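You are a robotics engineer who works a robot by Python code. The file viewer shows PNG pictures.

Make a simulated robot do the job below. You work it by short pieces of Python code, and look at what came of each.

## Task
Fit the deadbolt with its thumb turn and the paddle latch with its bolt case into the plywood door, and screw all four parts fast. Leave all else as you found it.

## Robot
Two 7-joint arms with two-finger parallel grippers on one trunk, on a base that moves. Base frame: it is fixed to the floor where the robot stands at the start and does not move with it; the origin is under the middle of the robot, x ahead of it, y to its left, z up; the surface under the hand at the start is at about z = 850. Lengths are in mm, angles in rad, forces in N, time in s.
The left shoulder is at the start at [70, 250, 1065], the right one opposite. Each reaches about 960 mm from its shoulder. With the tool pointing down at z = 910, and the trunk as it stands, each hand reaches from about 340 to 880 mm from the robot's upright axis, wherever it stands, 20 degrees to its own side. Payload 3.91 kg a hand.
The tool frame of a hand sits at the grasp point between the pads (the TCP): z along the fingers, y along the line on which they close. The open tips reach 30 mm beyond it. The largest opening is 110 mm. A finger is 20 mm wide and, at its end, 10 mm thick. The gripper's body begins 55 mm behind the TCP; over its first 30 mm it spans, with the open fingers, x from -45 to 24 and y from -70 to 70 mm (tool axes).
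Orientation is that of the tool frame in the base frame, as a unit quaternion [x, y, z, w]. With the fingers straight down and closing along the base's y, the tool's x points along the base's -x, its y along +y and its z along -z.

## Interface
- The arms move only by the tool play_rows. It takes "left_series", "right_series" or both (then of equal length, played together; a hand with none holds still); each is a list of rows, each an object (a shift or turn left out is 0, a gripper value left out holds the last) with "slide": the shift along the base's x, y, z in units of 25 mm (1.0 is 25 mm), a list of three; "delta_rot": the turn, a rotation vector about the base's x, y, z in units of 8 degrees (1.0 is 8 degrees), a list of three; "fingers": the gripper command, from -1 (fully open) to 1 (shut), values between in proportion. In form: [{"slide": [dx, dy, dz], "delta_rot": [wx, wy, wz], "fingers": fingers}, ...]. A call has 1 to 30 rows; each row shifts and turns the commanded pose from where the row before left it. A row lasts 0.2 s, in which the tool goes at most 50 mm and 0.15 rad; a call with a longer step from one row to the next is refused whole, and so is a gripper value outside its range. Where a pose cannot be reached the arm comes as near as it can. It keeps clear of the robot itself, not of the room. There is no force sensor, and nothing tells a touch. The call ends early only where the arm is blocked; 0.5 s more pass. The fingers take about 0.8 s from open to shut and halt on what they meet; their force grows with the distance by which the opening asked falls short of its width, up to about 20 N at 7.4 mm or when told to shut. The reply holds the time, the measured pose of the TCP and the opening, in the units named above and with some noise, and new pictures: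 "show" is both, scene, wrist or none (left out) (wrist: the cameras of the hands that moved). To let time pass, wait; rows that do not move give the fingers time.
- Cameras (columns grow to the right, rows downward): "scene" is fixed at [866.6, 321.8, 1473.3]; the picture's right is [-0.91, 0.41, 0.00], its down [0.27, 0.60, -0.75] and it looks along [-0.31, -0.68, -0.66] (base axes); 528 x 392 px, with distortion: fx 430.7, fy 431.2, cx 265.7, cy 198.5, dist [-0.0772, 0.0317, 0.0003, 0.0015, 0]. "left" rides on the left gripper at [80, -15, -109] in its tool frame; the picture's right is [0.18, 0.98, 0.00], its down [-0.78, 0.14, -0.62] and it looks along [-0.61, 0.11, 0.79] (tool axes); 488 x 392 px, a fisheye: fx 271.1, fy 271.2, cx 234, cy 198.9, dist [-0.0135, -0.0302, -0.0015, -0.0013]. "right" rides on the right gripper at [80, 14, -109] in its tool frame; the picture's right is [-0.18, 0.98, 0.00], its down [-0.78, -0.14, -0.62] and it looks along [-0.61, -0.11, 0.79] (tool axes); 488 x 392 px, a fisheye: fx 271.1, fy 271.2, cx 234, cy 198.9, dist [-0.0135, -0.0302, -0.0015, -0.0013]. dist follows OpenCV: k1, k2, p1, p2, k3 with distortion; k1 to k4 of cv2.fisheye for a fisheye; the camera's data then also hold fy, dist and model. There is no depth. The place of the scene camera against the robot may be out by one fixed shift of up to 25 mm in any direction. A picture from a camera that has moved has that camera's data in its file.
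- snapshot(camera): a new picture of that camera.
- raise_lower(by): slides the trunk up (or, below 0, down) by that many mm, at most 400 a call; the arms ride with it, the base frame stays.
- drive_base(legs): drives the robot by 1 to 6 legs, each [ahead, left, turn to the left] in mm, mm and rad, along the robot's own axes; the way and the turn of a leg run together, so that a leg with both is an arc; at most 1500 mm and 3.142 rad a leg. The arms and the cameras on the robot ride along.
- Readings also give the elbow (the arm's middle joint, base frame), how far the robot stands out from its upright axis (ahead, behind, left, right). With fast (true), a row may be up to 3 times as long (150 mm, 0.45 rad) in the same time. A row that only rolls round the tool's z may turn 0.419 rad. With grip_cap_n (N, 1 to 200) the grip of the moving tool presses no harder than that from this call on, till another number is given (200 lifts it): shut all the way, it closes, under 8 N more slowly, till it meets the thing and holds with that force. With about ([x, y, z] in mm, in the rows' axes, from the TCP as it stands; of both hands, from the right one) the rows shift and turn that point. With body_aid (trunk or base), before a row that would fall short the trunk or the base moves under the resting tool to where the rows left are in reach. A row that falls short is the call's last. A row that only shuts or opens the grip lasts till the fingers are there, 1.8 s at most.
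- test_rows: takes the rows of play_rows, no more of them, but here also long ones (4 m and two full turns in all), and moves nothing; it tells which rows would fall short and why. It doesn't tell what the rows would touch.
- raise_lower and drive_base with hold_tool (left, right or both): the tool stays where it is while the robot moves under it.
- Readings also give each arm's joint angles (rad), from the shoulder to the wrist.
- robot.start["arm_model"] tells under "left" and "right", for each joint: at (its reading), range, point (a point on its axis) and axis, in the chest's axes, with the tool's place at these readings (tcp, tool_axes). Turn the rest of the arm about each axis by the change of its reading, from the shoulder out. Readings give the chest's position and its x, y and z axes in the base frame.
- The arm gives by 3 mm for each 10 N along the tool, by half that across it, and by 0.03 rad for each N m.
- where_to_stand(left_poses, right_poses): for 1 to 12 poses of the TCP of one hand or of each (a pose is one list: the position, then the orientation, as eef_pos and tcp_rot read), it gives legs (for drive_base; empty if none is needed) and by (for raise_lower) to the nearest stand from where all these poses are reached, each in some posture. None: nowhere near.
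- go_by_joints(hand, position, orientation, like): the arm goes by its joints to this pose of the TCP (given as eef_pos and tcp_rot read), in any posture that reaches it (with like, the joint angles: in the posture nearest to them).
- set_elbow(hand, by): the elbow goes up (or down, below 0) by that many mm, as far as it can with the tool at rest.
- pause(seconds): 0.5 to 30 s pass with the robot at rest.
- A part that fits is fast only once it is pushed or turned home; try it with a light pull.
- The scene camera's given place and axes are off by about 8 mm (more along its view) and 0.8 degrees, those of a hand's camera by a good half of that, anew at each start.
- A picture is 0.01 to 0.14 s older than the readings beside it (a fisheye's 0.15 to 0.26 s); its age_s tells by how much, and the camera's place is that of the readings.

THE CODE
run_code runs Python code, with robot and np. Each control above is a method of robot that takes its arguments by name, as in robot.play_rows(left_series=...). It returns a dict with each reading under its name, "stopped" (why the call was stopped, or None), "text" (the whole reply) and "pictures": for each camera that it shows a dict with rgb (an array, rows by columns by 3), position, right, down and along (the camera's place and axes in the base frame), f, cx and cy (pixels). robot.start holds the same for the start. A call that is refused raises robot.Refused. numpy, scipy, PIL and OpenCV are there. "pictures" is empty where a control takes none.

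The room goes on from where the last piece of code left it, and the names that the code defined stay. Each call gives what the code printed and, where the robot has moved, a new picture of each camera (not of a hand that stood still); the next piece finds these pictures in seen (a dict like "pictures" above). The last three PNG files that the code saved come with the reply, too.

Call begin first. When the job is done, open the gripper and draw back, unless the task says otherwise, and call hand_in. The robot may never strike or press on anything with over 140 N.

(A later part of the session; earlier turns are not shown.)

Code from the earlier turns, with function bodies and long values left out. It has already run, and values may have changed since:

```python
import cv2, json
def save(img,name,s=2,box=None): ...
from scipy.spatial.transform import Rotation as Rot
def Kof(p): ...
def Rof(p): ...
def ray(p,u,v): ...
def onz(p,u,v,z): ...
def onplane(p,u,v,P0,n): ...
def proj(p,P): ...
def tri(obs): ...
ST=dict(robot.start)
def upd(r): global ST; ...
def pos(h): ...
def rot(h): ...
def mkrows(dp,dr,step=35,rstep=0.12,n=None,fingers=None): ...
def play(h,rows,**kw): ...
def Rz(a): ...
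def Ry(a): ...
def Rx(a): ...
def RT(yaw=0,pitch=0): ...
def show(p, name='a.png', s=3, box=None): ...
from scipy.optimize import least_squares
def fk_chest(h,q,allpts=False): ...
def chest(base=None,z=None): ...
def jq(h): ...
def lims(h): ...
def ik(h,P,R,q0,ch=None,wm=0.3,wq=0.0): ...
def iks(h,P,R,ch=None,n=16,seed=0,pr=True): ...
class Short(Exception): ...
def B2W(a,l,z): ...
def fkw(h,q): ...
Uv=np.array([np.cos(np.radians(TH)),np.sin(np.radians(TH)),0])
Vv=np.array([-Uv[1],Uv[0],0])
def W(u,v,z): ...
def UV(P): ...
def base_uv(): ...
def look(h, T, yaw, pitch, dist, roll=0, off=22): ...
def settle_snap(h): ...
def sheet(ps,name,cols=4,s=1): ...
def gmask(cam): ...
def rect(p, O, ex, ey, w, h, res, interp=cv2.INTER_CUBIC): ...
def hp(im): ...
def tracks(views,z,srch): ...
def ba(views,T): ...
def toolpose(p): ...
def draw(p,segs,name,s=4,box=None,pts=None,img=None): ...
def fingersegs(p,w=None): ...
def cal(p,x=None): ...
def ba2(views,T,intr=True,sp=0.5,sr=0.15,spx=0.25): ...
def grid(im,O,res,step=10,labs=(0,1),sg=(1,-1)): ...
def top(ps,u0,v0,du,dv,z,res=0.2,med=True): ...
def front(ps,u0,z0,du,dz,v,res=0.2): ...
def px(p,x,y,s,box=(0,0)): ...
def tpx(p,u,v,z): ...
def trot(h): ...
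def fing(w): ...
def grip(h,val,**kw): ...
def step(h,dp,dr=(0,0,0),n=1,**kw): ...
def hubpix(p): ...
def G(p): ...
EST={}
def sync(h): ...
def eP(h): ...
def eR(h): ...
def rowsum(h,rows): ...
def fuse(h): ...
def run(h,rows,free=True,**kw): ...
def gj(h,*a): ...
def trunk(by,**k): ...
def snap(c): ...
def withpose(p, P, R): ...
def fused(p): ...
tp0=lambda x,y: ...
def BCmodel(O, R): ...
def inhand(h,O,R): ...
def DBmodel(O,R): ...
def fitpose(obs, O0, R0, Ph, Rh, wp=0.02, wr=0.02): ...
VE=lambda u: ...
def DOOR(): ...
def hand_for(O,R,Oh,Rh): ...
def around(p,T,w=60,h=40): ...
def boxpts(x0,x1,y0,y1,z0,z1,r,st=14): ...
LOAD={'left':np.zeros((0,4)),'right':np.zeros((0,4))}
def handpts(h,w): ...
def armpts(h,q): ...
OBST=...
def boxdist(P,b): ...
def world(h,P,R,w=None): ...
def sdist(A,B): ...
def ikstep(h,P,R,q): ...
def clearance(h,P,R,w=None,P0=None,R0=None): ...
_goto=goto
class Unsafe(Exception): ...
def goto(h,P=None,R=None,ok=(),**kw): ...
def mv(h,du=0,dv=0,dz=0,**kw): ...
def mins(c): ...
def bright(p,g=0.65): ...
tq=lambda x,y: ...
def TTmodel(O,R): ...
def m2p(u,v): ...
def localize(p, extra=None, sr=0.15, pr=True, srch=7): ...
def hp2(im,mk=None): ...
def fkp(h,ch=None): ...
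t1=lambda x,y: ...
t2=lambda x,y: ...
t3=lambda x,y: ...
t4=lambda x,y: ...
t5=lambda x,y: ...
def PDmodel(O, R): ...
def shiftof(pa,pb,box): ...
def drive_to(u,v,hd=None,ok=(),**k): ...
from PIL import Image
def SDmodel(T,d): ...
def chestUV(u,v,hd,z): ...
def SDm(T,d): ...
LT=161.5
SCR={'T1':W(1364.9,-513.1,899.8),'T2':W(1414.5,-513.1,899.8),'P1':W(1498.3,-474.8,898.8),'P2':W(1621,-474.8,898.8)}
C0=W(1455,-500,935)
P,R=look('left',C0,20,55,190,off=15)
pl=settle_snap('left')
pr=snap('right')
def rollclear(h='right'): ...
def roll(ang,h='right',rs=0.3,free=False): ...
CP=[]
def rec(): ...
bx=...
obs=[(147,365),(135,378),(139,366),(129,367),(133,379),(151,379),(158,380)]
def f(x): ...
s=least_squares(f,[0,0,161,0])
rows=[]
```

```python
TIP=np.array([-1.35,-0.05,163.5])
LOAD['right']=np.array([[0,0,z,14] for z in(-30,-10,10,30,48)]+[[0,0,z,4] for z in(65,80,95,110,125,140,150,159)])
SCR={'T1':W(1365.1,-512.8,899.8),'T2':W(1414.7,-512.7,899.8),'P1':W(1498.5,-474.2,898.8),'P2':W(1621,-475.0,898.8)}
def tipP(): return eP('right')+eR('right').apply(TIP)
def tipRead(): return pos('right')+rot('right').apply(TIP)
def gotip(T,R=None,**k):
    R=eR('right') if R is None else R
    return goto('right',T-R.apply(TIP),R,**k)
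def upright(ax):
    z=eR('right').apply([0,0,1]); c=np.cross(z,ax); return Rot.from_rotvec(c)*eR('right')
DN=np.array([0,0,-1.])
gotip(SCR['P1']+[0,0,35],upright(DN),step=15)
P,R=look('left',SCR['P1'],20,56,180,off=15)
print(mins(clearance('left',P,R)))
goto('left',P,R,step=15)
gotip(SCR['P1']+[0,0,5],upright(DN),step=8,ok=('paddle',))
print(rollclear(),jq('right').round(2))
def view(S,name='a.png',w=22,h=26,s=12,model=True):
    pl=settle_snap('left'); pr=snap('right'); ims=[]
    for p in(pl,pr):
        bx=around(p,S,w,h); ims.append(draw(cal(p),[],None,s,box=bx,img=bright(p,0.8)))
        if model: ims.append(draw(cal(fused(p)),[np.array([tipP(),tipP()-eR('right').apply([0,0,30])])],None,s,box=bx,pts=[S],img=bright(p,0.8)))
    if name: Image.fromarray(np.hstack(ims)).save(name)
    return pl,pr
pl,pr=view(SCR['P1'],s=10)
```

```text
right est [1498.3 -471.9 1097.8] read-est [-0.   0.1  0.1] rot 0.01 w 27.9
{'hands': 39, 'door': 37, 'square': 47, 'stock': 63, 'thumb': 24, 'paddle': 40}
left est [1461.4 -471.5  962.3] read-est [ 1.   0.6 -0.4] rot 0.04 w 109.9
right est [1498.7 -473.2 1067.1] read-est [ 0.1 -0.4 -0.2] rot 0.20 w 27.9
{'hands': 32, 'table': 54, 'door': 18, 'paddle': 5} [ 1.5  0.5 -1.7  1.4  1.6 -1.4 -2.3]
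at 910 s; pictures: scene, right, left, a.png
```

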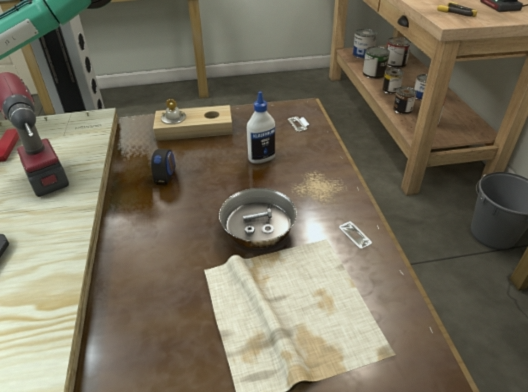

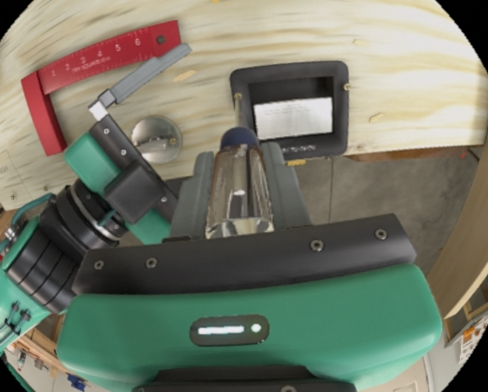

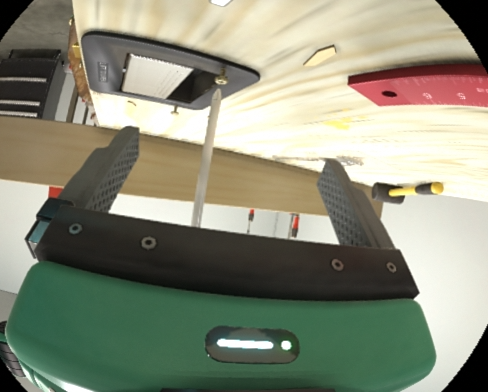

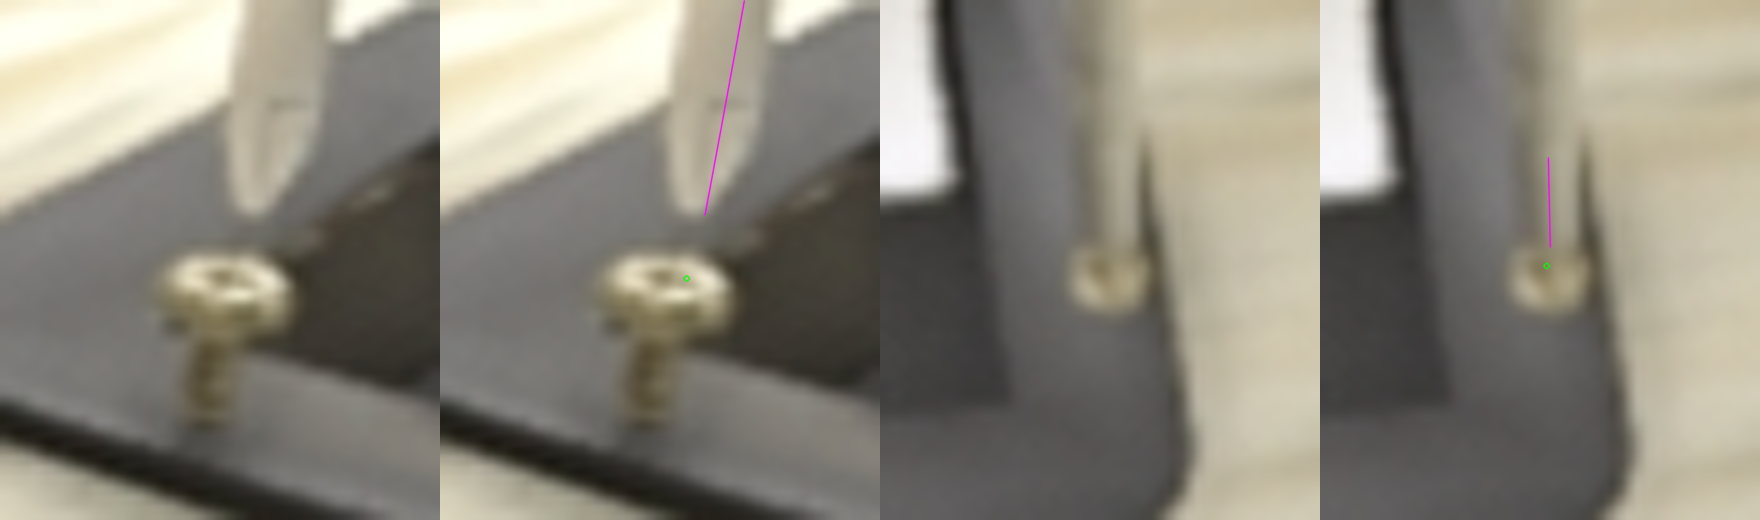

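```python
S=SCR['P1']+W(-0.2,0.65,0)
ims=[]
def lview(S,w=16,h=22,s=10):
    pl=settle_snap('left'); bx=around(pl,S,w,h); return pl,bx
bxL=around(pl,SCR['P1']+[0,0,-1],16,22)
def lcrop(s=10):
    upd(robot.pause(seconds=0.5)); p=snap('left'); return draw(cal(p),[],None,s,box=bxL,img=bright(p,0.85))
def err():
    return 'tip read-est %s rot %s q7 %.2f'%(np.round(UV(tipRead()-tipP()),1).tolist(),np.round(UV(np.degrees((rot('right')*eR('right').inv()).as_rotvec())),2).tolist(),jq('right')[6])
for dz in(2,0,-1.5,-3,-4.5):
    gotip(S+[0,0,dz],ok=('paddle',),free=False,quiet=True); ims.append(lcrop()); print(dz,err())
    if (tipRead()-tipP())[2]>2.5: break
Image.fromarray(np.hstack(ims)).save('a.png')
```

```text
2 tip read-est [-1.6, 0.4, -0.4] rot [0.1, 0.2, 0.07] q7 -2.31
0 tip read-est [-1.2, -1.3, -0.7] rot [0.1, 0.2, 0.07] q7 -2.31
-1.5 tip read-est [-0.7, 0.5, -0.1] rot [0.1, 0.2, 0.07] q7 -2.31
-3 tip read-est [-0.3, 0.7, 1.4] rot [0.05, -0.05, 0.07] q7 -2.31
-4.5 tip read-est [-0.8, 0.4, 2.8] rot [0.1, 0.2, 0.07] q7 -2.31
at 915 s; pictures: scene, right, a.png
```

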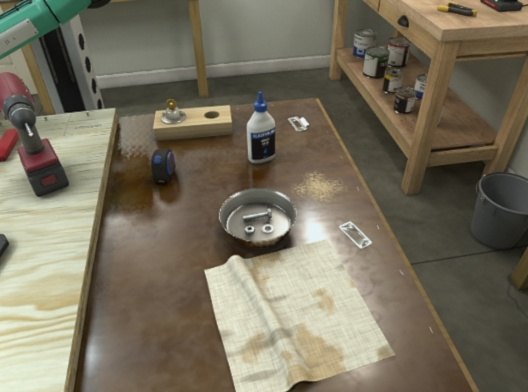

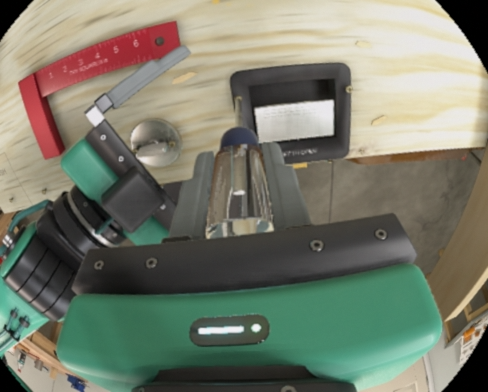

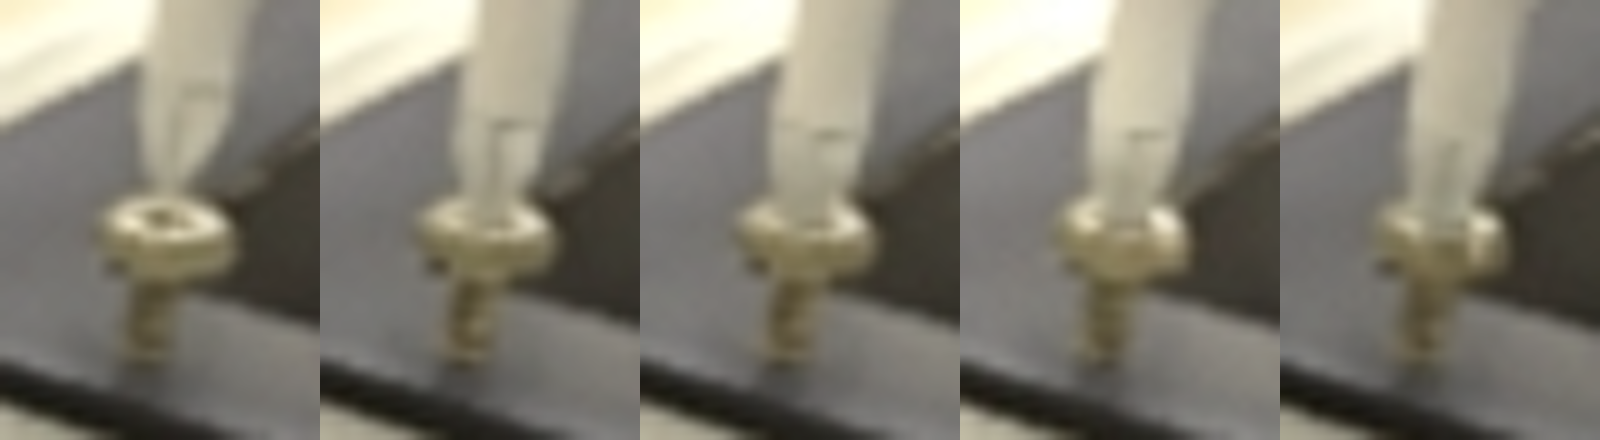

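```python
def turn(ang,feed=0,ax=None,rs=0.14,shift=None):
    # turn about the screwdriver's tip; ang>0 clockwise as seen from the hand
    R0=eR('right'); T0=tipP(); ax=R0.apply([0,0,1]) if ax is None else ax
    n=int(max(1,np.ceil(abs(np.radians(ang))/rs))); rows=[]; Pp=eP('right'); sh=np.zeros(3) if shift is None else shift
    for i in range(1,n+1):
        R=Rot.from_rotvec(ax*np.radians(ang)*i/n)*R0; P=T0+(ax*feed+sh)*i/n-R.apply(TIP)
        rows.append({'slide':((P-Pp)/25).tolist(),'delta_rot':(ax*ang/n/8).tolist()}); Pp=P
    return run('right',rows,False)
ims=[lcrop()]
for i in range(3):
    turn(90,0.2); ims.append(lcrop()); print(err())
    e=tipRead()-tipP()
    if np.linalg.norm(e[:2])>3.5: break
Image.fromarray(np.hstack(ims)).save('a.png')
```

```text
tip read-est [-0.8, 1.4, 3.7] rot [0.3, -0.18, 0.21] q7 -0.73
tip read-est [-0.4, 0.1, 2.8] rot [0.07, -0.21, 0.23] q7 0.84
tip read-est [-0.8, -0.9, 3.2] rot [0.03, 0.13, 0.21] q7 2.41
at 925 s; pictures: scene, right, a.png
```

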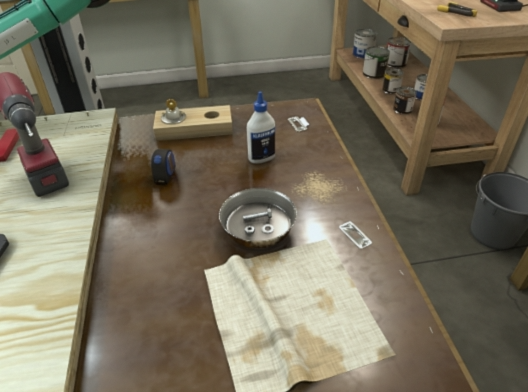

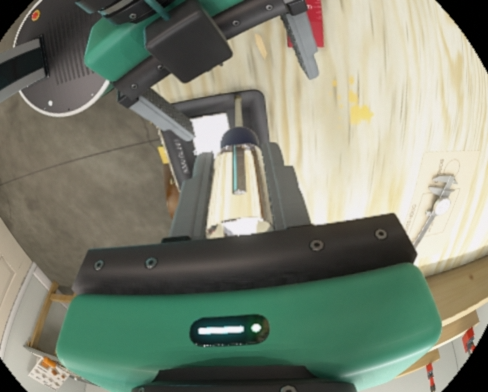

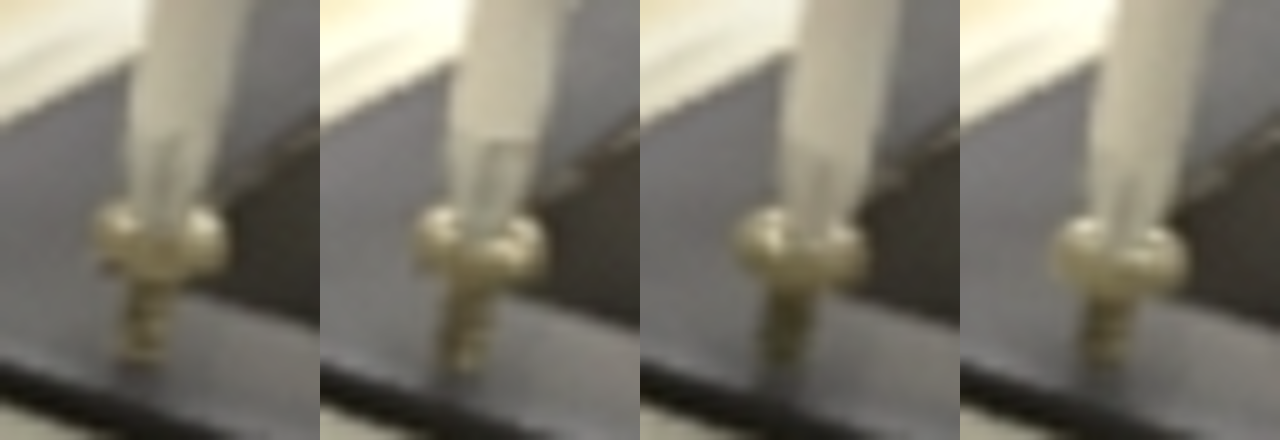

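```python
def push(ax): return -float((tipRead()-tipP())@ax)
def lat(ax):
    e=tipRead()-tipP(); return e-ax*(e@ax)
def twist(ax): return -float(np.degrees((rot('right')*eR('right').inv()).as_rotvec())@ax)
def stat(ax): return 'push %.1f lat %s twist %.2f q7 %.2f w %.1f'%(push(ax),np.round(UV(lat(ax)),1).tolist(),twist(ax),jq('right')[6],ST['right_width'])
def reseat(ax,back=270,lift=8,extra=0,ims=None):
    T=tipP(); 
    run('right',mkrows(-ax*lift,[0,0,0],n=2),False)
    roll(-back,rs=0.35)
    _goto('right',T-ax*(lift-1)-eR('right').apply(TIP),eR('right'),quiet=True,free=False)
    if ims is not None: ims.append(lcrop(8))
    run('right',mkrows(ax*(lift-1+extra),[0,0,0],n=4),False)
def stroke(ax,ims,ang=270,parts=3,pitch=1.55):
    for i in range(parts):
        turn(ang/parts,pitch*ang/parts/360,ax); print('  ',stat(ax))
        if np.linalg.norm(lat(ax))>3.5 or twist(ax)>0.6 or push(ax)>5: ims.append(lcrop(8)); return False
    ims.append(lcrop(8)); return True
ims=[]
for k in range(3):
    reseat(DN,ims=ims); print(k,'seated',stat(DN),UV(tipP()))
    if not stroke(DN,ims): break
Image.fromarray(np.hstack(ims)).save('a.png')
```

```text
0 seated push 2.5 lat [-0.7, 0.7, 0.0] twist -0.09 q7 -2.30 w 27.9 [1498.3 -473.6  893.7]
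   push 2.4 lat [-0.3, -0.2, 0.0] twist 0.09 q7 -0.73 w 27.9
   push 2.9 lat [-1.6, -0.4, 0.0] twist 0.07 q7 0.85 w 27.9
   push 2.7 lat [-0.9, -1.4, 0.0] twist 0.09 q7 2.41 w 27.9
1 seated push 2.0 lat [0.8, 0.9, 0.0] twist 0.07 q7 -2.30 w 27.9 [1498.3 -473.6  892.5]
   push 3.3 lat [-1.0, 0.3, 0.0] twist 0.09 q7 -0.73 w 27.9
   push 2.5 lat [-0.3, -0.2, 0.0] twist -0.09 q7 0.85 w 27.9
   push 3.4 lat [-0.1, -0.5, 0.0] twist 0.32 q7 2.41 w 27.9
2 seated push 3.6 lat [-1.3, 0.9, 0.0] twist 0.07 q7 -2.30 w 27.9 [1498.3 -473.6  891.4]
   push 4.5 lat [-1.2, 0.6, 0.0] twist 0.08 q7 -0.74 w 27.9
   push 3.9 lat [-1.0, 0.7, 0.0] twist 0.32 q7 0.84 w 27.9
   push 3.9 lat [-0.2, 0.1, 0.0] twist 0.09 q7 2.41 w 27.9
at 970 s; pictures: scene, a.png
```

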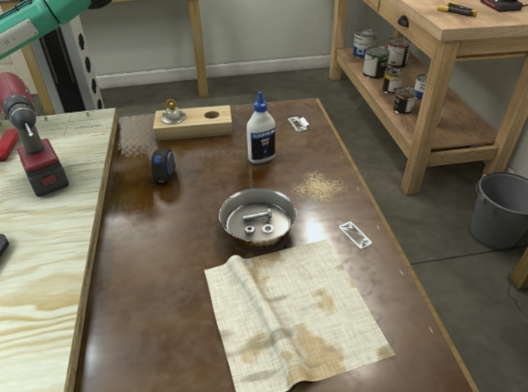

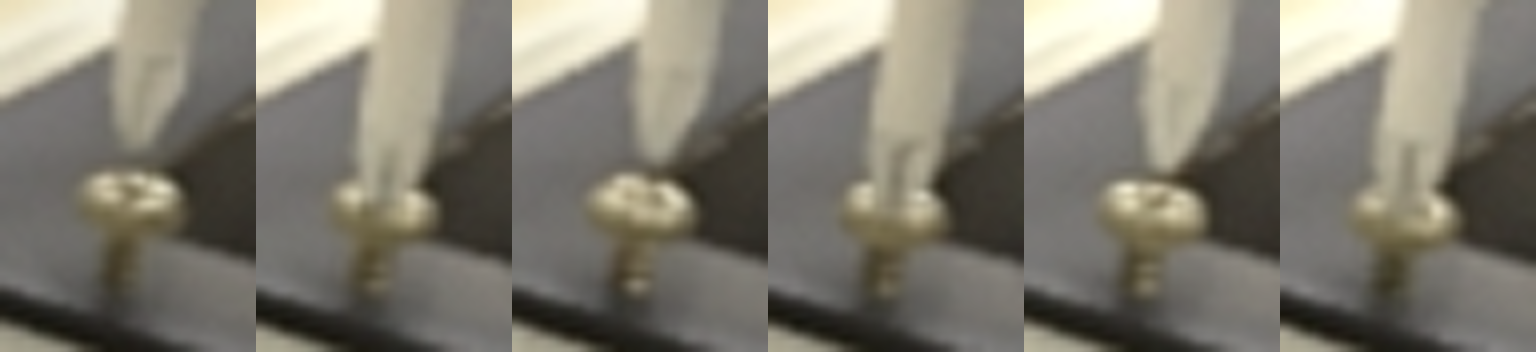

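```python
import time
t0=time.time()
ims=[]
for k in range(3):
    reseat(DN,ims=ims,extra=-0.7 if k==0 else 0); print(k,'seated',stat(DN),UV(tipP()))
    if not stroke(DN,ims,pitch=0.8): break
Image.fromarray(np.hstack(ims)).save('a.png'); print(time.time()-t0)
```

```text
0 seated push 4.2 lat [-0.4, 0.3, 0.0] twist 0.07 q7 -2.31 w 27.9 [1498.3 -473.6  890.9]
   push 4.1 lat [-0.4, -1.1, 0.0] twist 0.21 q7 -0.73 w 27.9
   push 4.3 lat [0.8, -0.4, 0.0] twist 0.48 q7 0.83 w 27.9
   push 4.1 lat [-0.9, -0.1, 0.0] twist 0.43 q7 2.40 w 27.9
1 seated push 5.1 lat [-0.2, 0.6, 0.0] twist 0.32 q7 -2.31 w 27.9 [1498.3 -473.6  890.3]
   push 5.5 lat [-0.6, -1.2, 0.0] twist 0.32 q7 -0.73 w 27.9
54.09570527076721
at 995 s; pictures: scene, right, a.png
```

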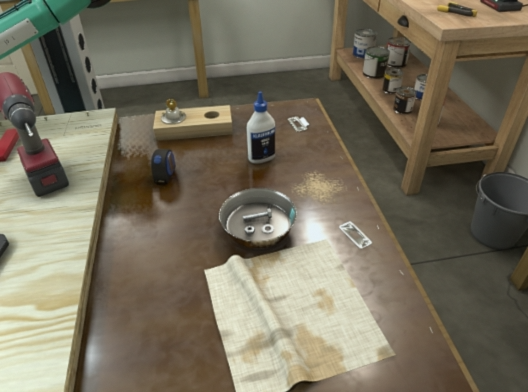

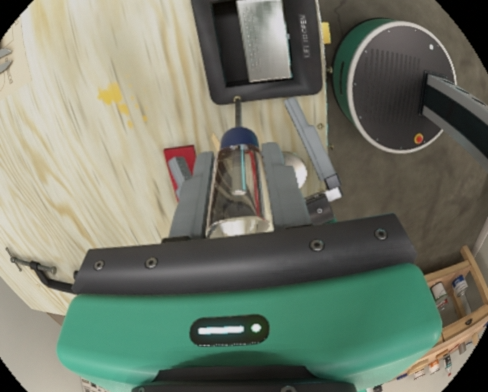

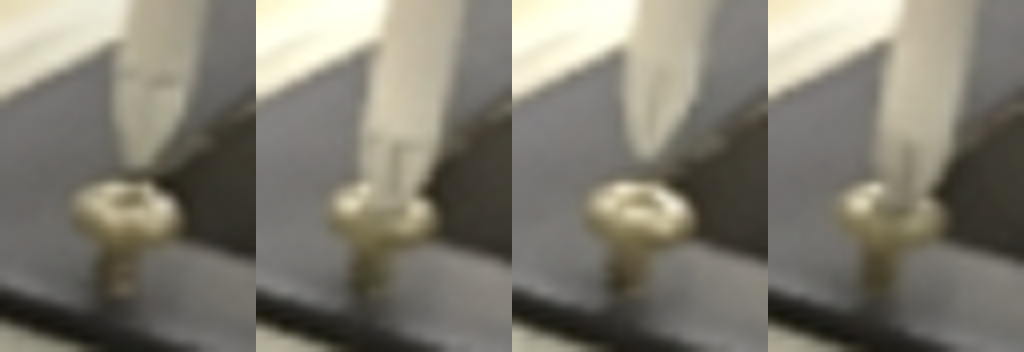

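```python
ims=[];imr=[]
def rcrop(s=3):
    p=snap('right'); return draw(cal(p),[],None,s,box=(200,150,300,305),img=bright(p,0.8))
ims.append(lcrop(8)); imr.append(rcrop()); print(stat(DN))
for i in range(6):
    turn(15,0,DN); ims.append(lcrop(8)); imr.append(rcrop()); print(stat(DN))
Image.fromarray(np.hstack(ims)).save('a.png'); Image.fromarray(np.hstack(imr)).save('b.png')
```

```text
push 5.5 lat [-0.8, -1.5, 0.0] twist 0.32 q7 -0.73 w 27.9
push 5.5 lat [-0.8, -1.1, 0.0] twist 0.23 q7 -0.47 w 27.9
push 5.3 lat [-1.9, -0.5, 0.0] twist 0.21 q7 -0.21 w 27.9
push 5.3 lat [-2.1, 0.1, 0.0] twist 0.44 q7 0.05 w 27.9
push 5.1 lat [-1.8, 0.1, 0.0] twist 0.30 q7 0.32 w 27.9
push 4.8 lat [-1.1, -0.3, 0.0] twist 0.27 q7 0.58 w 27.9
push 4.8 lat [-0.9, -0.0, 0.0] twist 0.23 q7 0.84 w 27.9
at 1003 s; pictures: scene, right, a.png
```

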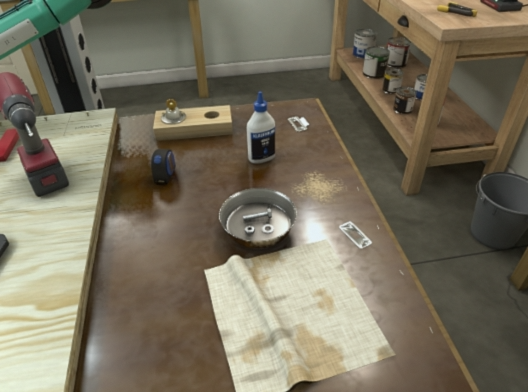

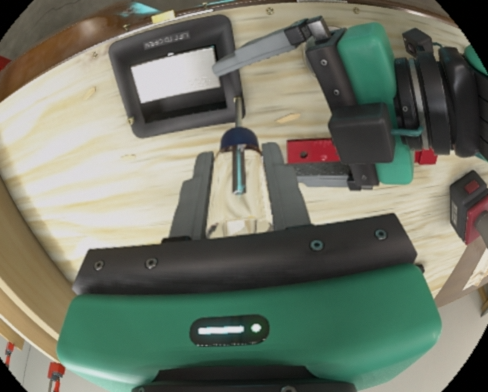

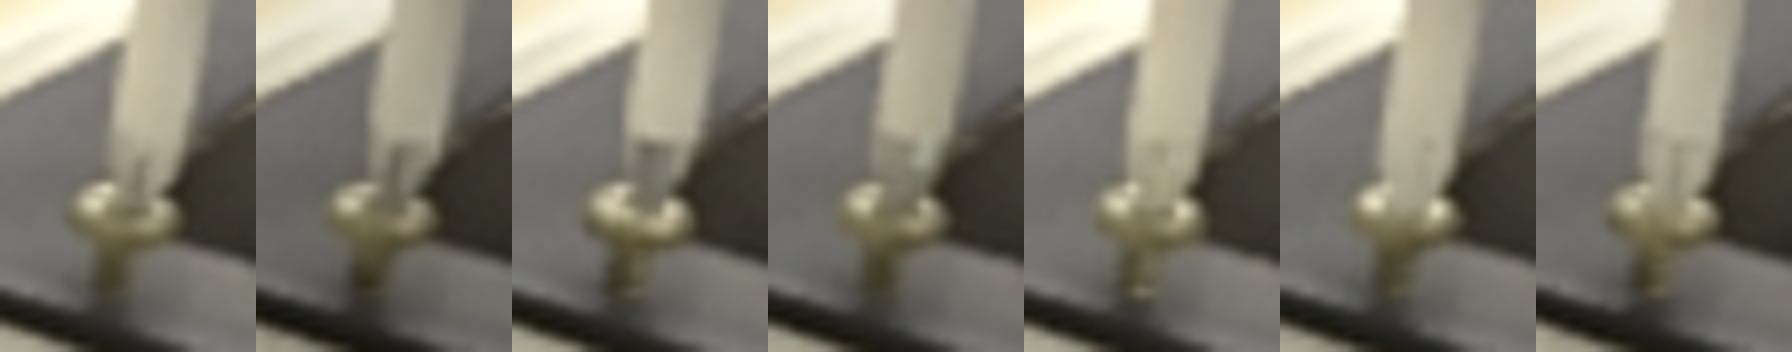

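```python
def avgsnap(c,n=4):
    ps=[snap(c) for i in range(n)]; p=dict(ps[-1]); p['rgb']=np.mean([q['rgb'] for q in ps],0).astype(np.uint8); return p
bxR=(234,278,266,312)
def both(s=12,n=3):
    upd(robot.pause(seconds=0.5)); pl=avgsnap('left',n); pr=avgsnap('right',n)
    a=draw(cal(pl),[],None,s,box=bxL,img=bright(pl,0.85)); b=draw(cal(pr),[],None,s,box=bxR,img=bright(pr,0.85)); return np.vstack([a,b])
ims=[both()]
T0=tipP()
run('right',mkrows([0,0,9],[0,0,0],n=3),False); ims.append(both()); print(stat(DN))
run('right',mkrows([0,0,15],[0,0,0],n=3),False); ims.append(both()); print(stat(DN))
Image.fromarray(np.hstack(ims)).save('a.png')
```

```text
push 3.9 lat [-1.0, 0.3, 0.0] twist 0.48 q7 0.84 w 27.9
push 3.3 lat [-0.9, -0.2, 0.0] twist 0.48 q7 0.84 w 27.9
at 1007 s; pictures: scene, right, a.png
```

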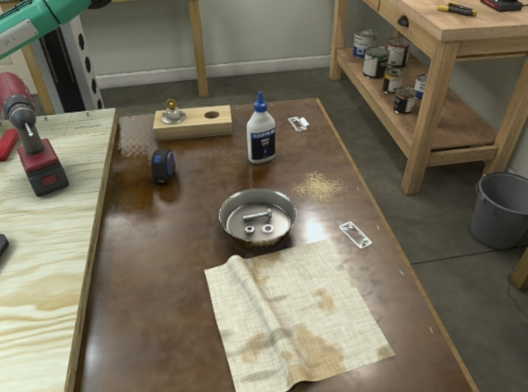

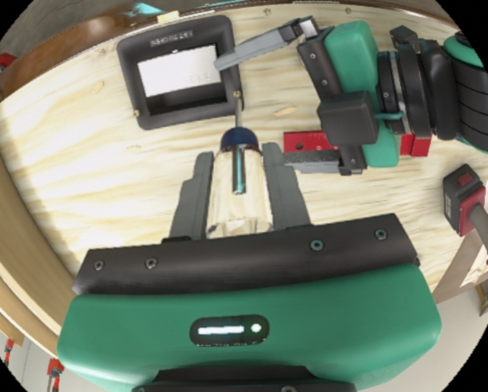

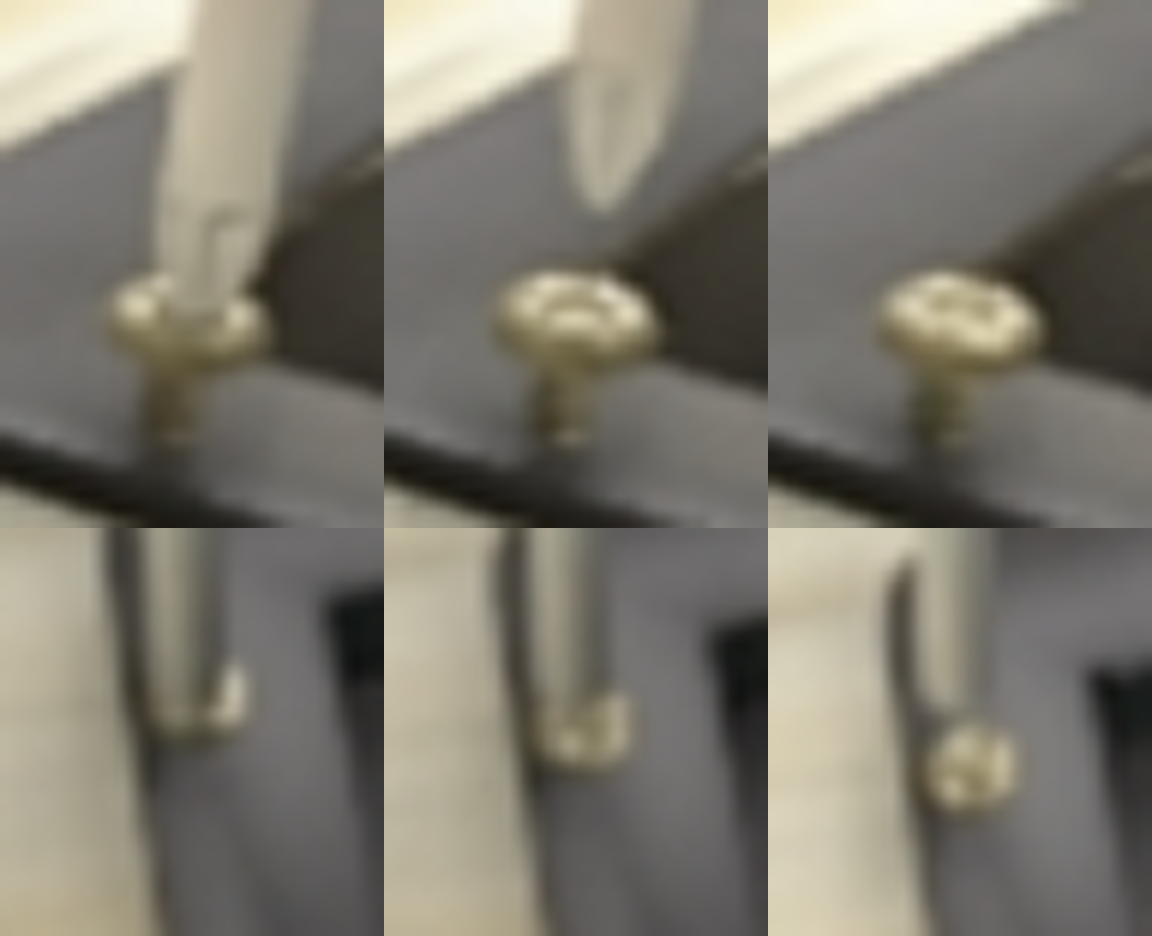

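```python
def avgread(h='right',n=4):
    Ps=[];Ws=[]
    for i in range(n):
        run(h,mkrows([0,0,(-1)**i*2.0],[0,0,0],n=1),False); Ps.append(pos(h)-eP(h)); Ws.append((rot(h)*eR(h).inv()).as_rotvec())
    return np.mean(Ps,0),np.mean(Ws,0)
def resync(h='right',n=4):
    dp,dw=avgread(h,n); EST[h]['P']=EST[h]['P']+dp; EST[h]['R']=Rot.from_rotvec(dw)*EST[h]['R']; EST[h]['v']=0.1; EST[h]['vr']=0.005
    print('resync',np.round(UV(dp),2).tolist(),np.round(UV(np.degrees(dw)),2).tolist())
resync()
print(UV(tipP()))
# free-air stroke with feed
roll(-180,rs=0.35); resync()
turn(90,0.4,DN); turn(90,0.4,DN); resync()
```

```text
resync [-0.64, 0.07, 3.97] [-0.1, 0.23, 0.48]
[1497.  -473.7  918.1]
resync [0.21, -0.88, -0.48] [0.09, 0.07, -0.18]
resync [1.22, 0.22, 0.85] [0.07, 0.09, 0.5]
at 1022 s; pictures: scene, right
```

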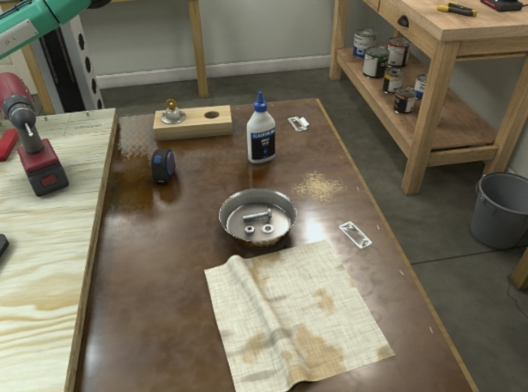

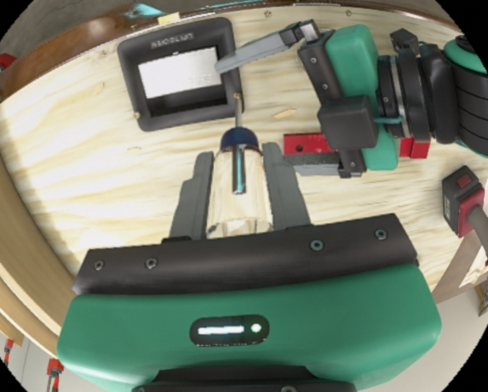

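```python
bxT=around(pl,tipP()+[0,0,0],16,26)
def tcrop():
    upd(robot.pause(seconds=0.5)); p=avgsnap('left',2); return draw(cal(p),[],None,8,box=bxT,img=bright(p,0.85))
ims=[tcrop()]; print(UV(pos('right')))
run('right',mkrows([0,0,3],[0,0,0],n=30),False); ims.append(tcrop()); print('30x0.1 up',UV(pos('right')))
run('right',mkrows([0,0,-3],[0,0,0],n=1),False); ims.append(tcrop()); print('1x3 down',UV(pos('right')))
run('right',mkrows([0,0,3],[0,0,np.pi/2],n=30),False); ims.append(tcrop()); print('30x0.1 up+roll',UV(pos('right')))
run('right',mkrows([0,0,-3],[0,0,-np.pi/2],n=12),False); ims.append(tcrop()); print('12x0.25 down+roll',UV(pos('right')))
Image.fromarray(np.hstack(ims)).save('a.png')
print(ST['text'])
```

```text
[1497.7 -478.8 1081.3]
30x0.1 up [1496.9 -478.8 1084.1]
1x3 down [1497.5 -478.7 1081.5]
30x0.1 up+roll [1496.1 -477.5 1083.5]
12x0.25 down+roll [1495.7 -476.7 1081.5]
t: 1039.8
left_eef_pos: [1290.5, -834.8, 963.0]
left_tcp_rot: [-0.039, 0.882, 0.022, 0.469]
left_width: 109.9
left_joint angles: [1.182, 0.304, -1.696, 1.347, 1.271, -0.283, -0.031]
left_elbow: [781.5, -906.6, 1189.6]
right_eef_pos: [1321.4, -847.6, 1081.5]
right_tcp_rot: [-0.613, 0.79, -0.001, 0.0]
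right_width: 27.9
right_joint angles: [1.471, 0.49, -1.583, 1.433, 1.489, -1.499, 0.841]
right_elbow: [1505.5, -1171.6, 1304.9]
trunk travel left (down, up): [-775.0, 165.0]
robot x, y, heading: [962.9, -1429.6, 1.215]
stands out: [743.0, 290.0, 426.0, 494.0]
chest position: [967.3, -1423.7, 1340.4]
chest axes: [[0.3472, 0.9378, -0.0048], [-0.9378, 0.3472, 0.0004], [0.0021, 0.0044, 1.0]]
at 1040 s; pictures: scene, a.png
```

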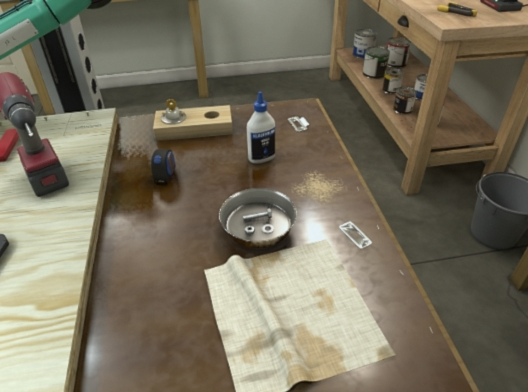

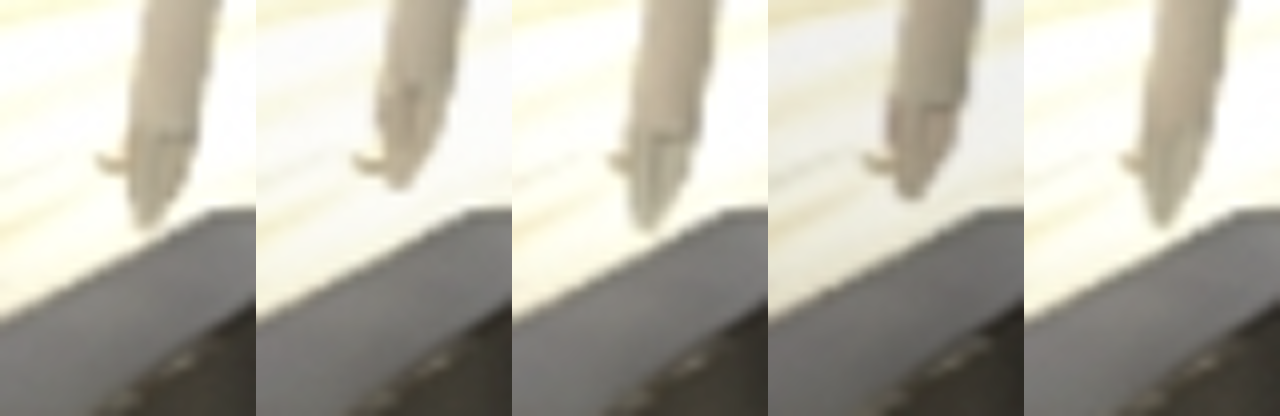

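```python
ims=[tcrop()]; print(UV(pos('right')))
for i in range(2): upd(robot.play_rows(right_series=[{'slide':[0,0,0.04/25]}]*30))
ims.append(tcrop()); print('60x0.04 up',UV(pos('right')))
upd(robot.play_rows(right_series=[{'slide':[0,0,0.06/25]}]*30))
ims.append(tcrop()); print('30x0.06 up',UV(pos('right')))
upd(robot.play_rows(right_series=[{'slide':[0,0,-0.14/25]}]*30))
ims.append(tcrop()); print('30x0.14 down',UV(pos('right')))
Image.fromarray(np.hstack(ims)).save('a.png')
```

```text
[1495.8 -476.7 1081.5]
60x0.04 up [1495.8 -476.7 1081.5]
30x0.06 up [1495.3 -477.1 1085.1]
30x0.14 down [1496.4 -477.7 1081.9]
at 1066 s; pictures: scene, a.png
```

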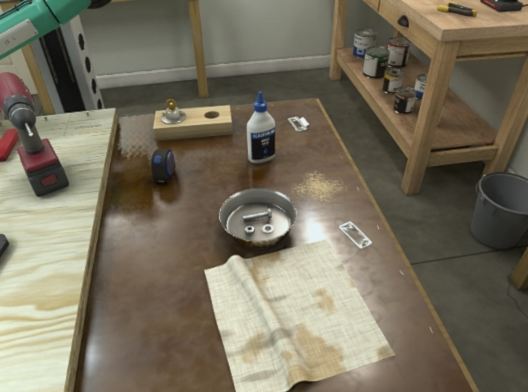

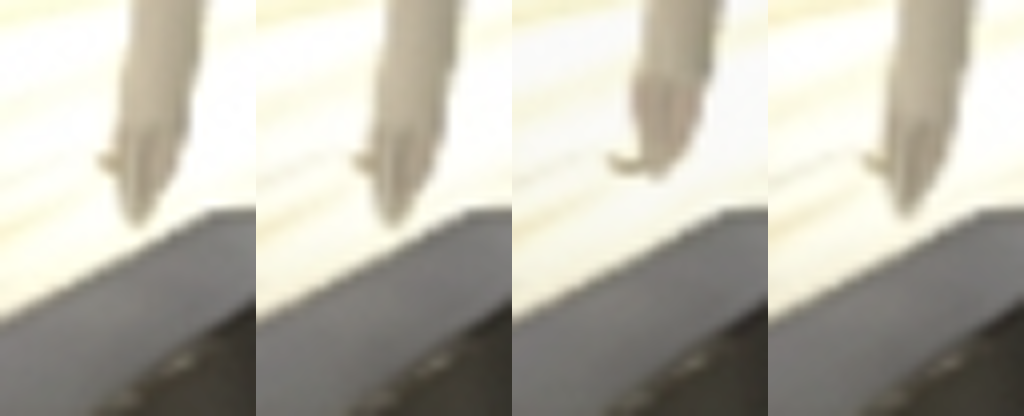

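```python
_run0=run
def quant(rows):
    cp=np.zeros(3); cw=np.zeros(3); out=[]
    for r in rows:
        r=dict(r)
        if 'slide' in r:
            s=np.array(r['slide'])*25+cp; q=np.round(s,1); cp=s-q; r['slide']=(q/25).tolist()
        if 'delta_rot' in r:
            w=np.array(r['delta_rot'])*np.radians(8)+cw; q=np.round(w,3); cw=w-q; r['delta_rot']=(q/np.radians(8)).tolist()
        out.append(r)
    return out
def run(h,rows,free=True,**kw): return _run0(h,quant(rows),free,**kw)
roll(-190,rs=0.35); resync(n=6)
S=W(1498.9,-473.3,897)
gotip(S+[0,0,5],upright(DN),ok=('paddle',),free=False); print(stat(DN))
ims=[both()]
Image.fromarray(np.hstack(ims)).save('a.png')
```

```text
resync [-1.54, 0.32, 1.42] [0.02, 0.26, -0.55]
right est [1498.7 -472.  1065.5] read-est [-1.   0.8 -1.2] rot 0.34 w 27.9
push -1.2 lat [-0.8, 0.0, 0.0] twist 0.16 q7 -2.48 w 27.9
at 1073 s; pictures: scene, right, a.png
```

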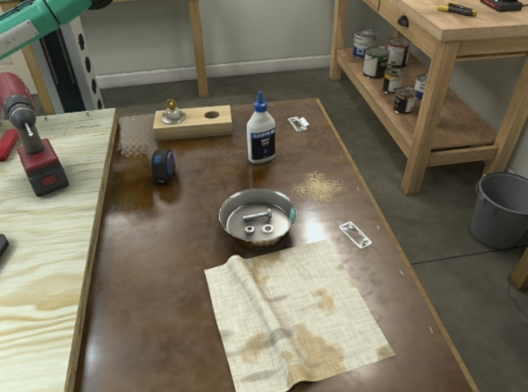

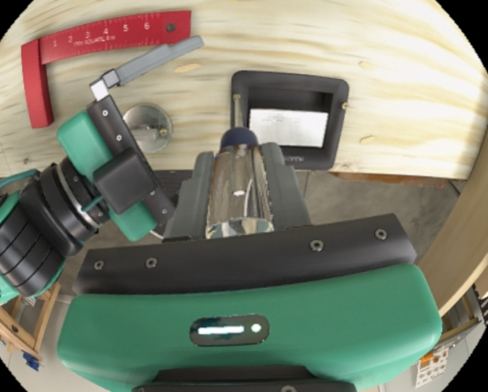

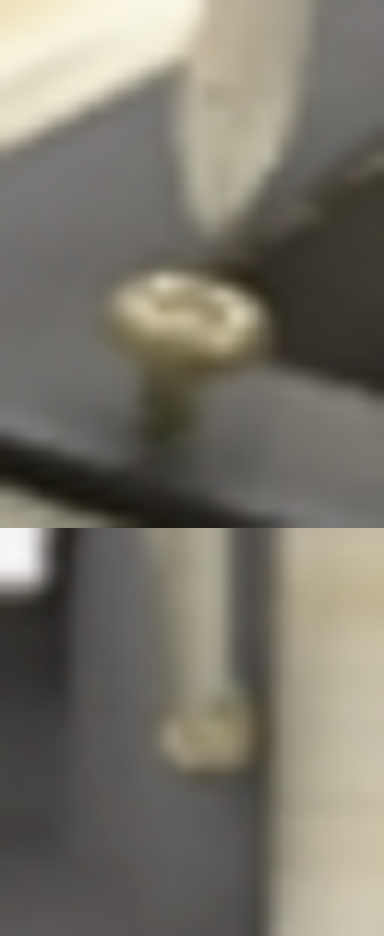

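```python
TIP=np.array([-1.35,0.3,163.5])
S=tipP()+W(-1.3,0.3,0); S[2]=897
gotip(S+[0,0,4],ok=('paddle',),free=False,quiet=True)
im0=both(8)
run('right',mkrows([0,0,-9.5],[0,0,0],n=4),False); print('seated',stat(DN),UV(tipP()))
ims=[lcrop(8)]
def stroke(ax,ims,ang=270,parts=3,pitch=1.5,tw=0.8):
    for i in range(parts):
        turn(ang/parts,pitch*ang/parts/360,ax); print('  ',stat(ax))
        if np.linalg.norm(lat(ax))>3.5 or twist(ax)>tw or push(ax)>5.5: ims.append(lcrop(8)); return False
    ims.append(lcrop(8)); return True
if stroke(DN,ims):
    reseat(DN,ims=ims,lift=9); print('seated',stat(DN)); stroke(DN,ims)
Image.fromarray(np.hstack(ims)).save('a.png'); Image.fromarray(im0).save('b.png')
```

```text
seated push 3.5 lat [0.0, 0.7, 0.0] twist 0.16 q7 -2.49 w 27.9 [1497.9 -473.   891.5]
   push 3.1 lat [0.8, 0.1, 0.0] twist 0.32 q7 -0.93 w 27.9
   push 3.6 lat [0.2, -0.3, 0.0] twist 0.35 q7 0.66 w 27.9
   push 3.5 lat [0.9, 0.2, 0.0] twist 0.46 q7 2.22 w 27.9
seated push 3.9 lat [-0.1, -0.6, 0.0] twist -0.27 q7 -2.48 w 27.9
   push 3.3 lat [0.0, -0.2, 0.0] twist 0.61 q7 -0.92 w 27.9
   push 2.8 lat [-0.5, -0.5, 0.0] twist 0.24 q7 0.65 w 27.9
   push 3.5 lat [0.9, 0.7, 0.0] twist 0.29 q7 2.23 w 27.9
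at 1101 s; pictures: scene, right, a.png, b.png
```

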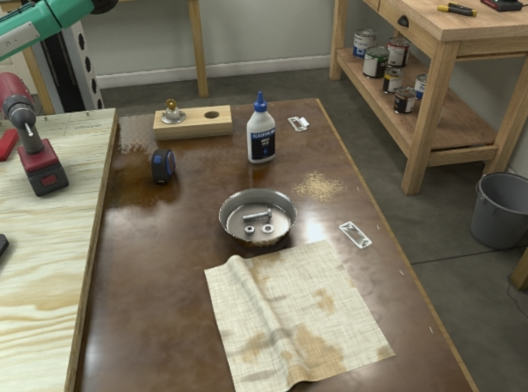

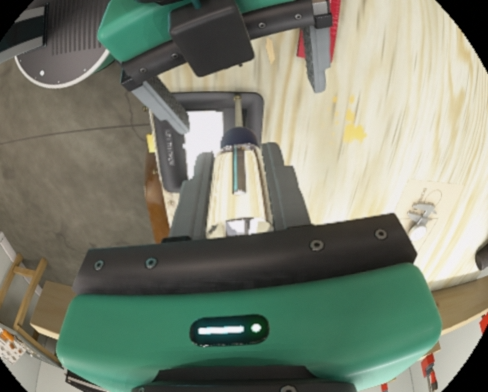

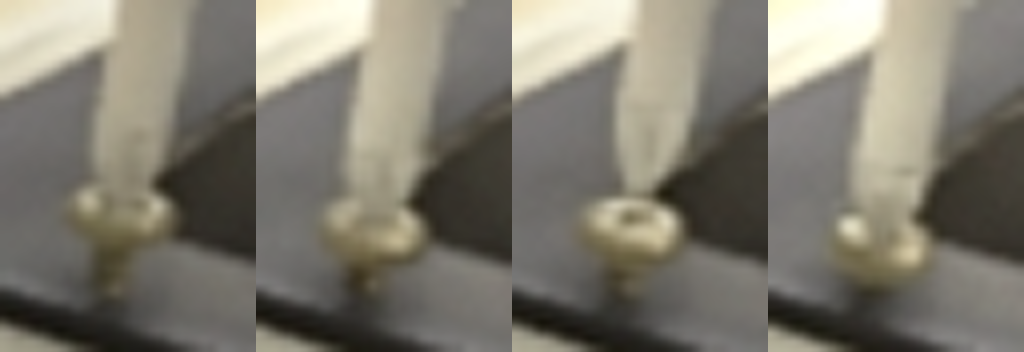

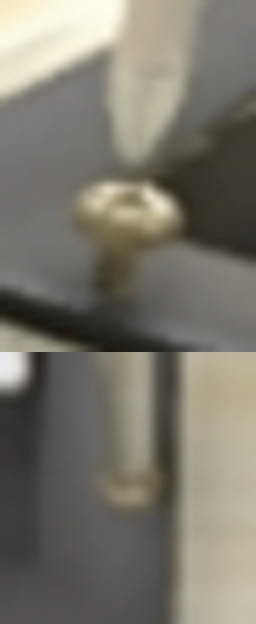

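```python
ims=[]
for k in range(2):
    reseat(DN,ims=ims,lift=9); print('seated',stat(DN),UV(tipP()))
    if not stroke(DN,ims,parts=6,pitch=1.7,tw=0.9): break
Image.fromarray(np.hstack(ims)).save('a.png')
```

```text
seated push 2.8 lat [0.4, -0.1, 0.0] twist -0.21 q7 -2.48 w 27.9 [1497.9 -473.   889.1]
   push 2.9 lat [0.3, -0.4, 0.0] twist 0.11 q7 -1.70 w 27.9
   push 3.0 lat [1.3, -0.4, 0.0] twist 0.15 q7 -0.92 w 27.9
   push 3.5 lat [-0.2, 1.0, 0.0] twist 0.29 q7 -0.14 w 27.9
   push 3.6 lat [0.0, 0.3, 0.0] twist 0.51 q7 0.65 w 27.9
   push 3.5 lat [-0.0, 0.2, 0.0] twist 0.13 q7 1.45 w 27.9
   push 3.5 lat [0.1, 0.1, 0.0] twist 0.29 q7 2.23 w 27.9
seated push 2.5 lat [1.6, 0.0, 0.0] twist -0.32 q7 -2.48 w 27.9 [1497.9 -473.1  887.9]
   push 2.7 lat [1.2, 0.3, 0.0] twist 0.25 q7 -1.71 w 27.9
   push 3.4 lat [-1.0, -1.1, 0.0] twist 0.38 q7 -0.92 w 27.9
   push 3.6 lat [-0.8, 0.6, 0.0] twist 0.53 q7 -0.14 w 27.9
   push 3.7 lat [-0.5, 0.0, 0.0] twist 0.07 q7 0.65 w 27.9
   push 3.6 lat [0.2, -0.2, 0.0] twist 0.27 q7 1.43 w 27.9
   push 3.6 lat [1.6, 1.3, 0.0] twist -0.06 q7 2.22 w 27.9
at 1135 s; pictures: scene, a.png
```

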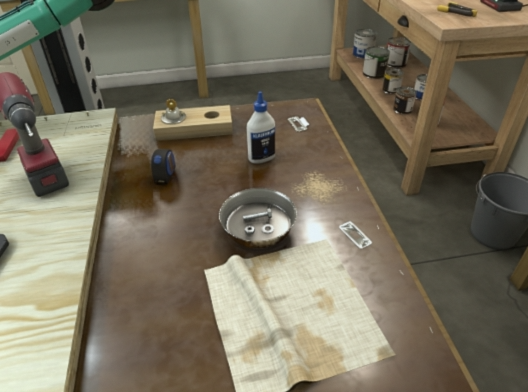

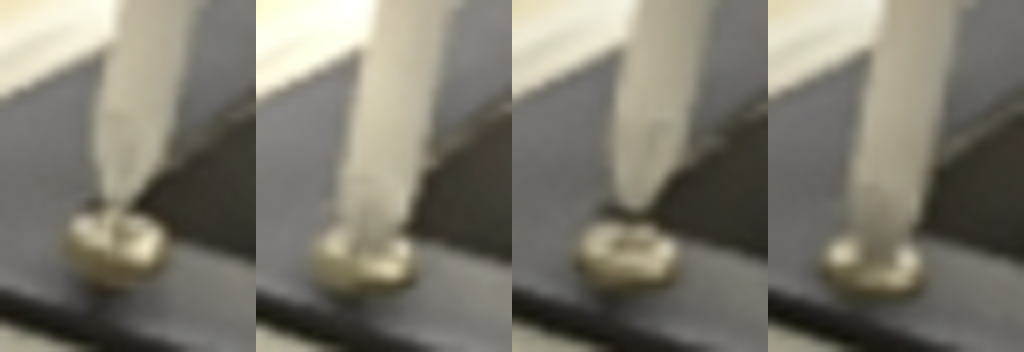

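```python
ims=[]
for k in range(1):
    reseat(DN,ims=ims,lift=9,extra=0.5); print('seated',stat(DN),UV(tipP()))
    if not stroke(DN,ims,parts=6,pitch=1.7,tw=0.9): break
Image.fromarray(np.hstack(ims)).save('a.png')
```

```text
seated push 3.5 lat [-0.3, -0.5, 0.0] twist -0.60 q7 -2.48 w 27.9 [1497.7 -473.   886.2]
   push 4.4 lat [-1.2, 0.2, 0.0] twist 0.25 q7 -1.72 w 27.9
   push 2.6 lat [-0.7, -0.5, 0.0] twist 0.38 q7 -0.94 w 27.9
   push 2.4 lat [-1.4, 1.8, 0.0] twist 1.03 q7 -0.16 w 27.9
at 1146 s; pictures: scene, right, a.png
```

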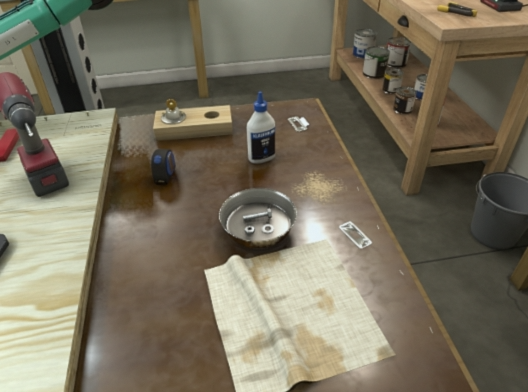

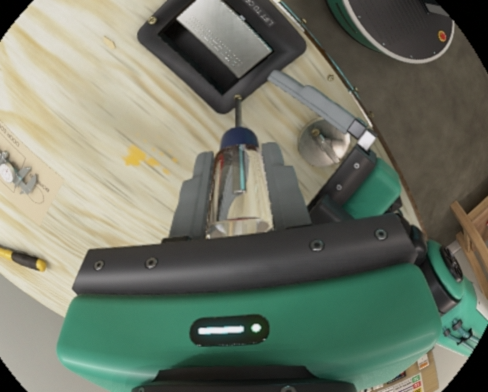

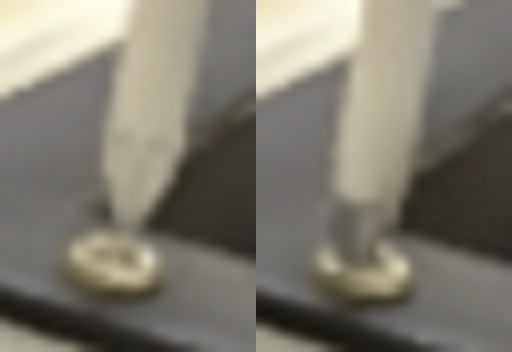

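```python
prP=avgsnap('right',3)
turn(-1.0,0,DN)
run('right',mkrows([0,0,12],[0,0,0],n=4),False); print(stat(DN))
a=both(8)
gotip(W(1490,-480,930),upright(DN),ok=('paddle',),step=10)
roll(65); 
upd(robot.pause(seconds=0.5)); pr=avgsnap('right',3); pl=avgsnap('left',3)
ims=[draw(cal(p),[],None,5,box=(205,150,295,310),img=bright(p,0.8)) for p in(CP[2][1],prP,pr)]
Image.fromarray(np.hstack(ims)).save('a.png'); Image.fromarray(a).save('b.png')
```

```text
push 0.2 lat [1.1, 0.3, 0.0] twist -0.56 q7 -0.14 w 27.9
right est [1492.4 -479.4 1092.9] read-est [ 0.  0. -0.] rot 0.00 w 27.9
at 1151 s; pictures: scene, right, a.png, b.png
```

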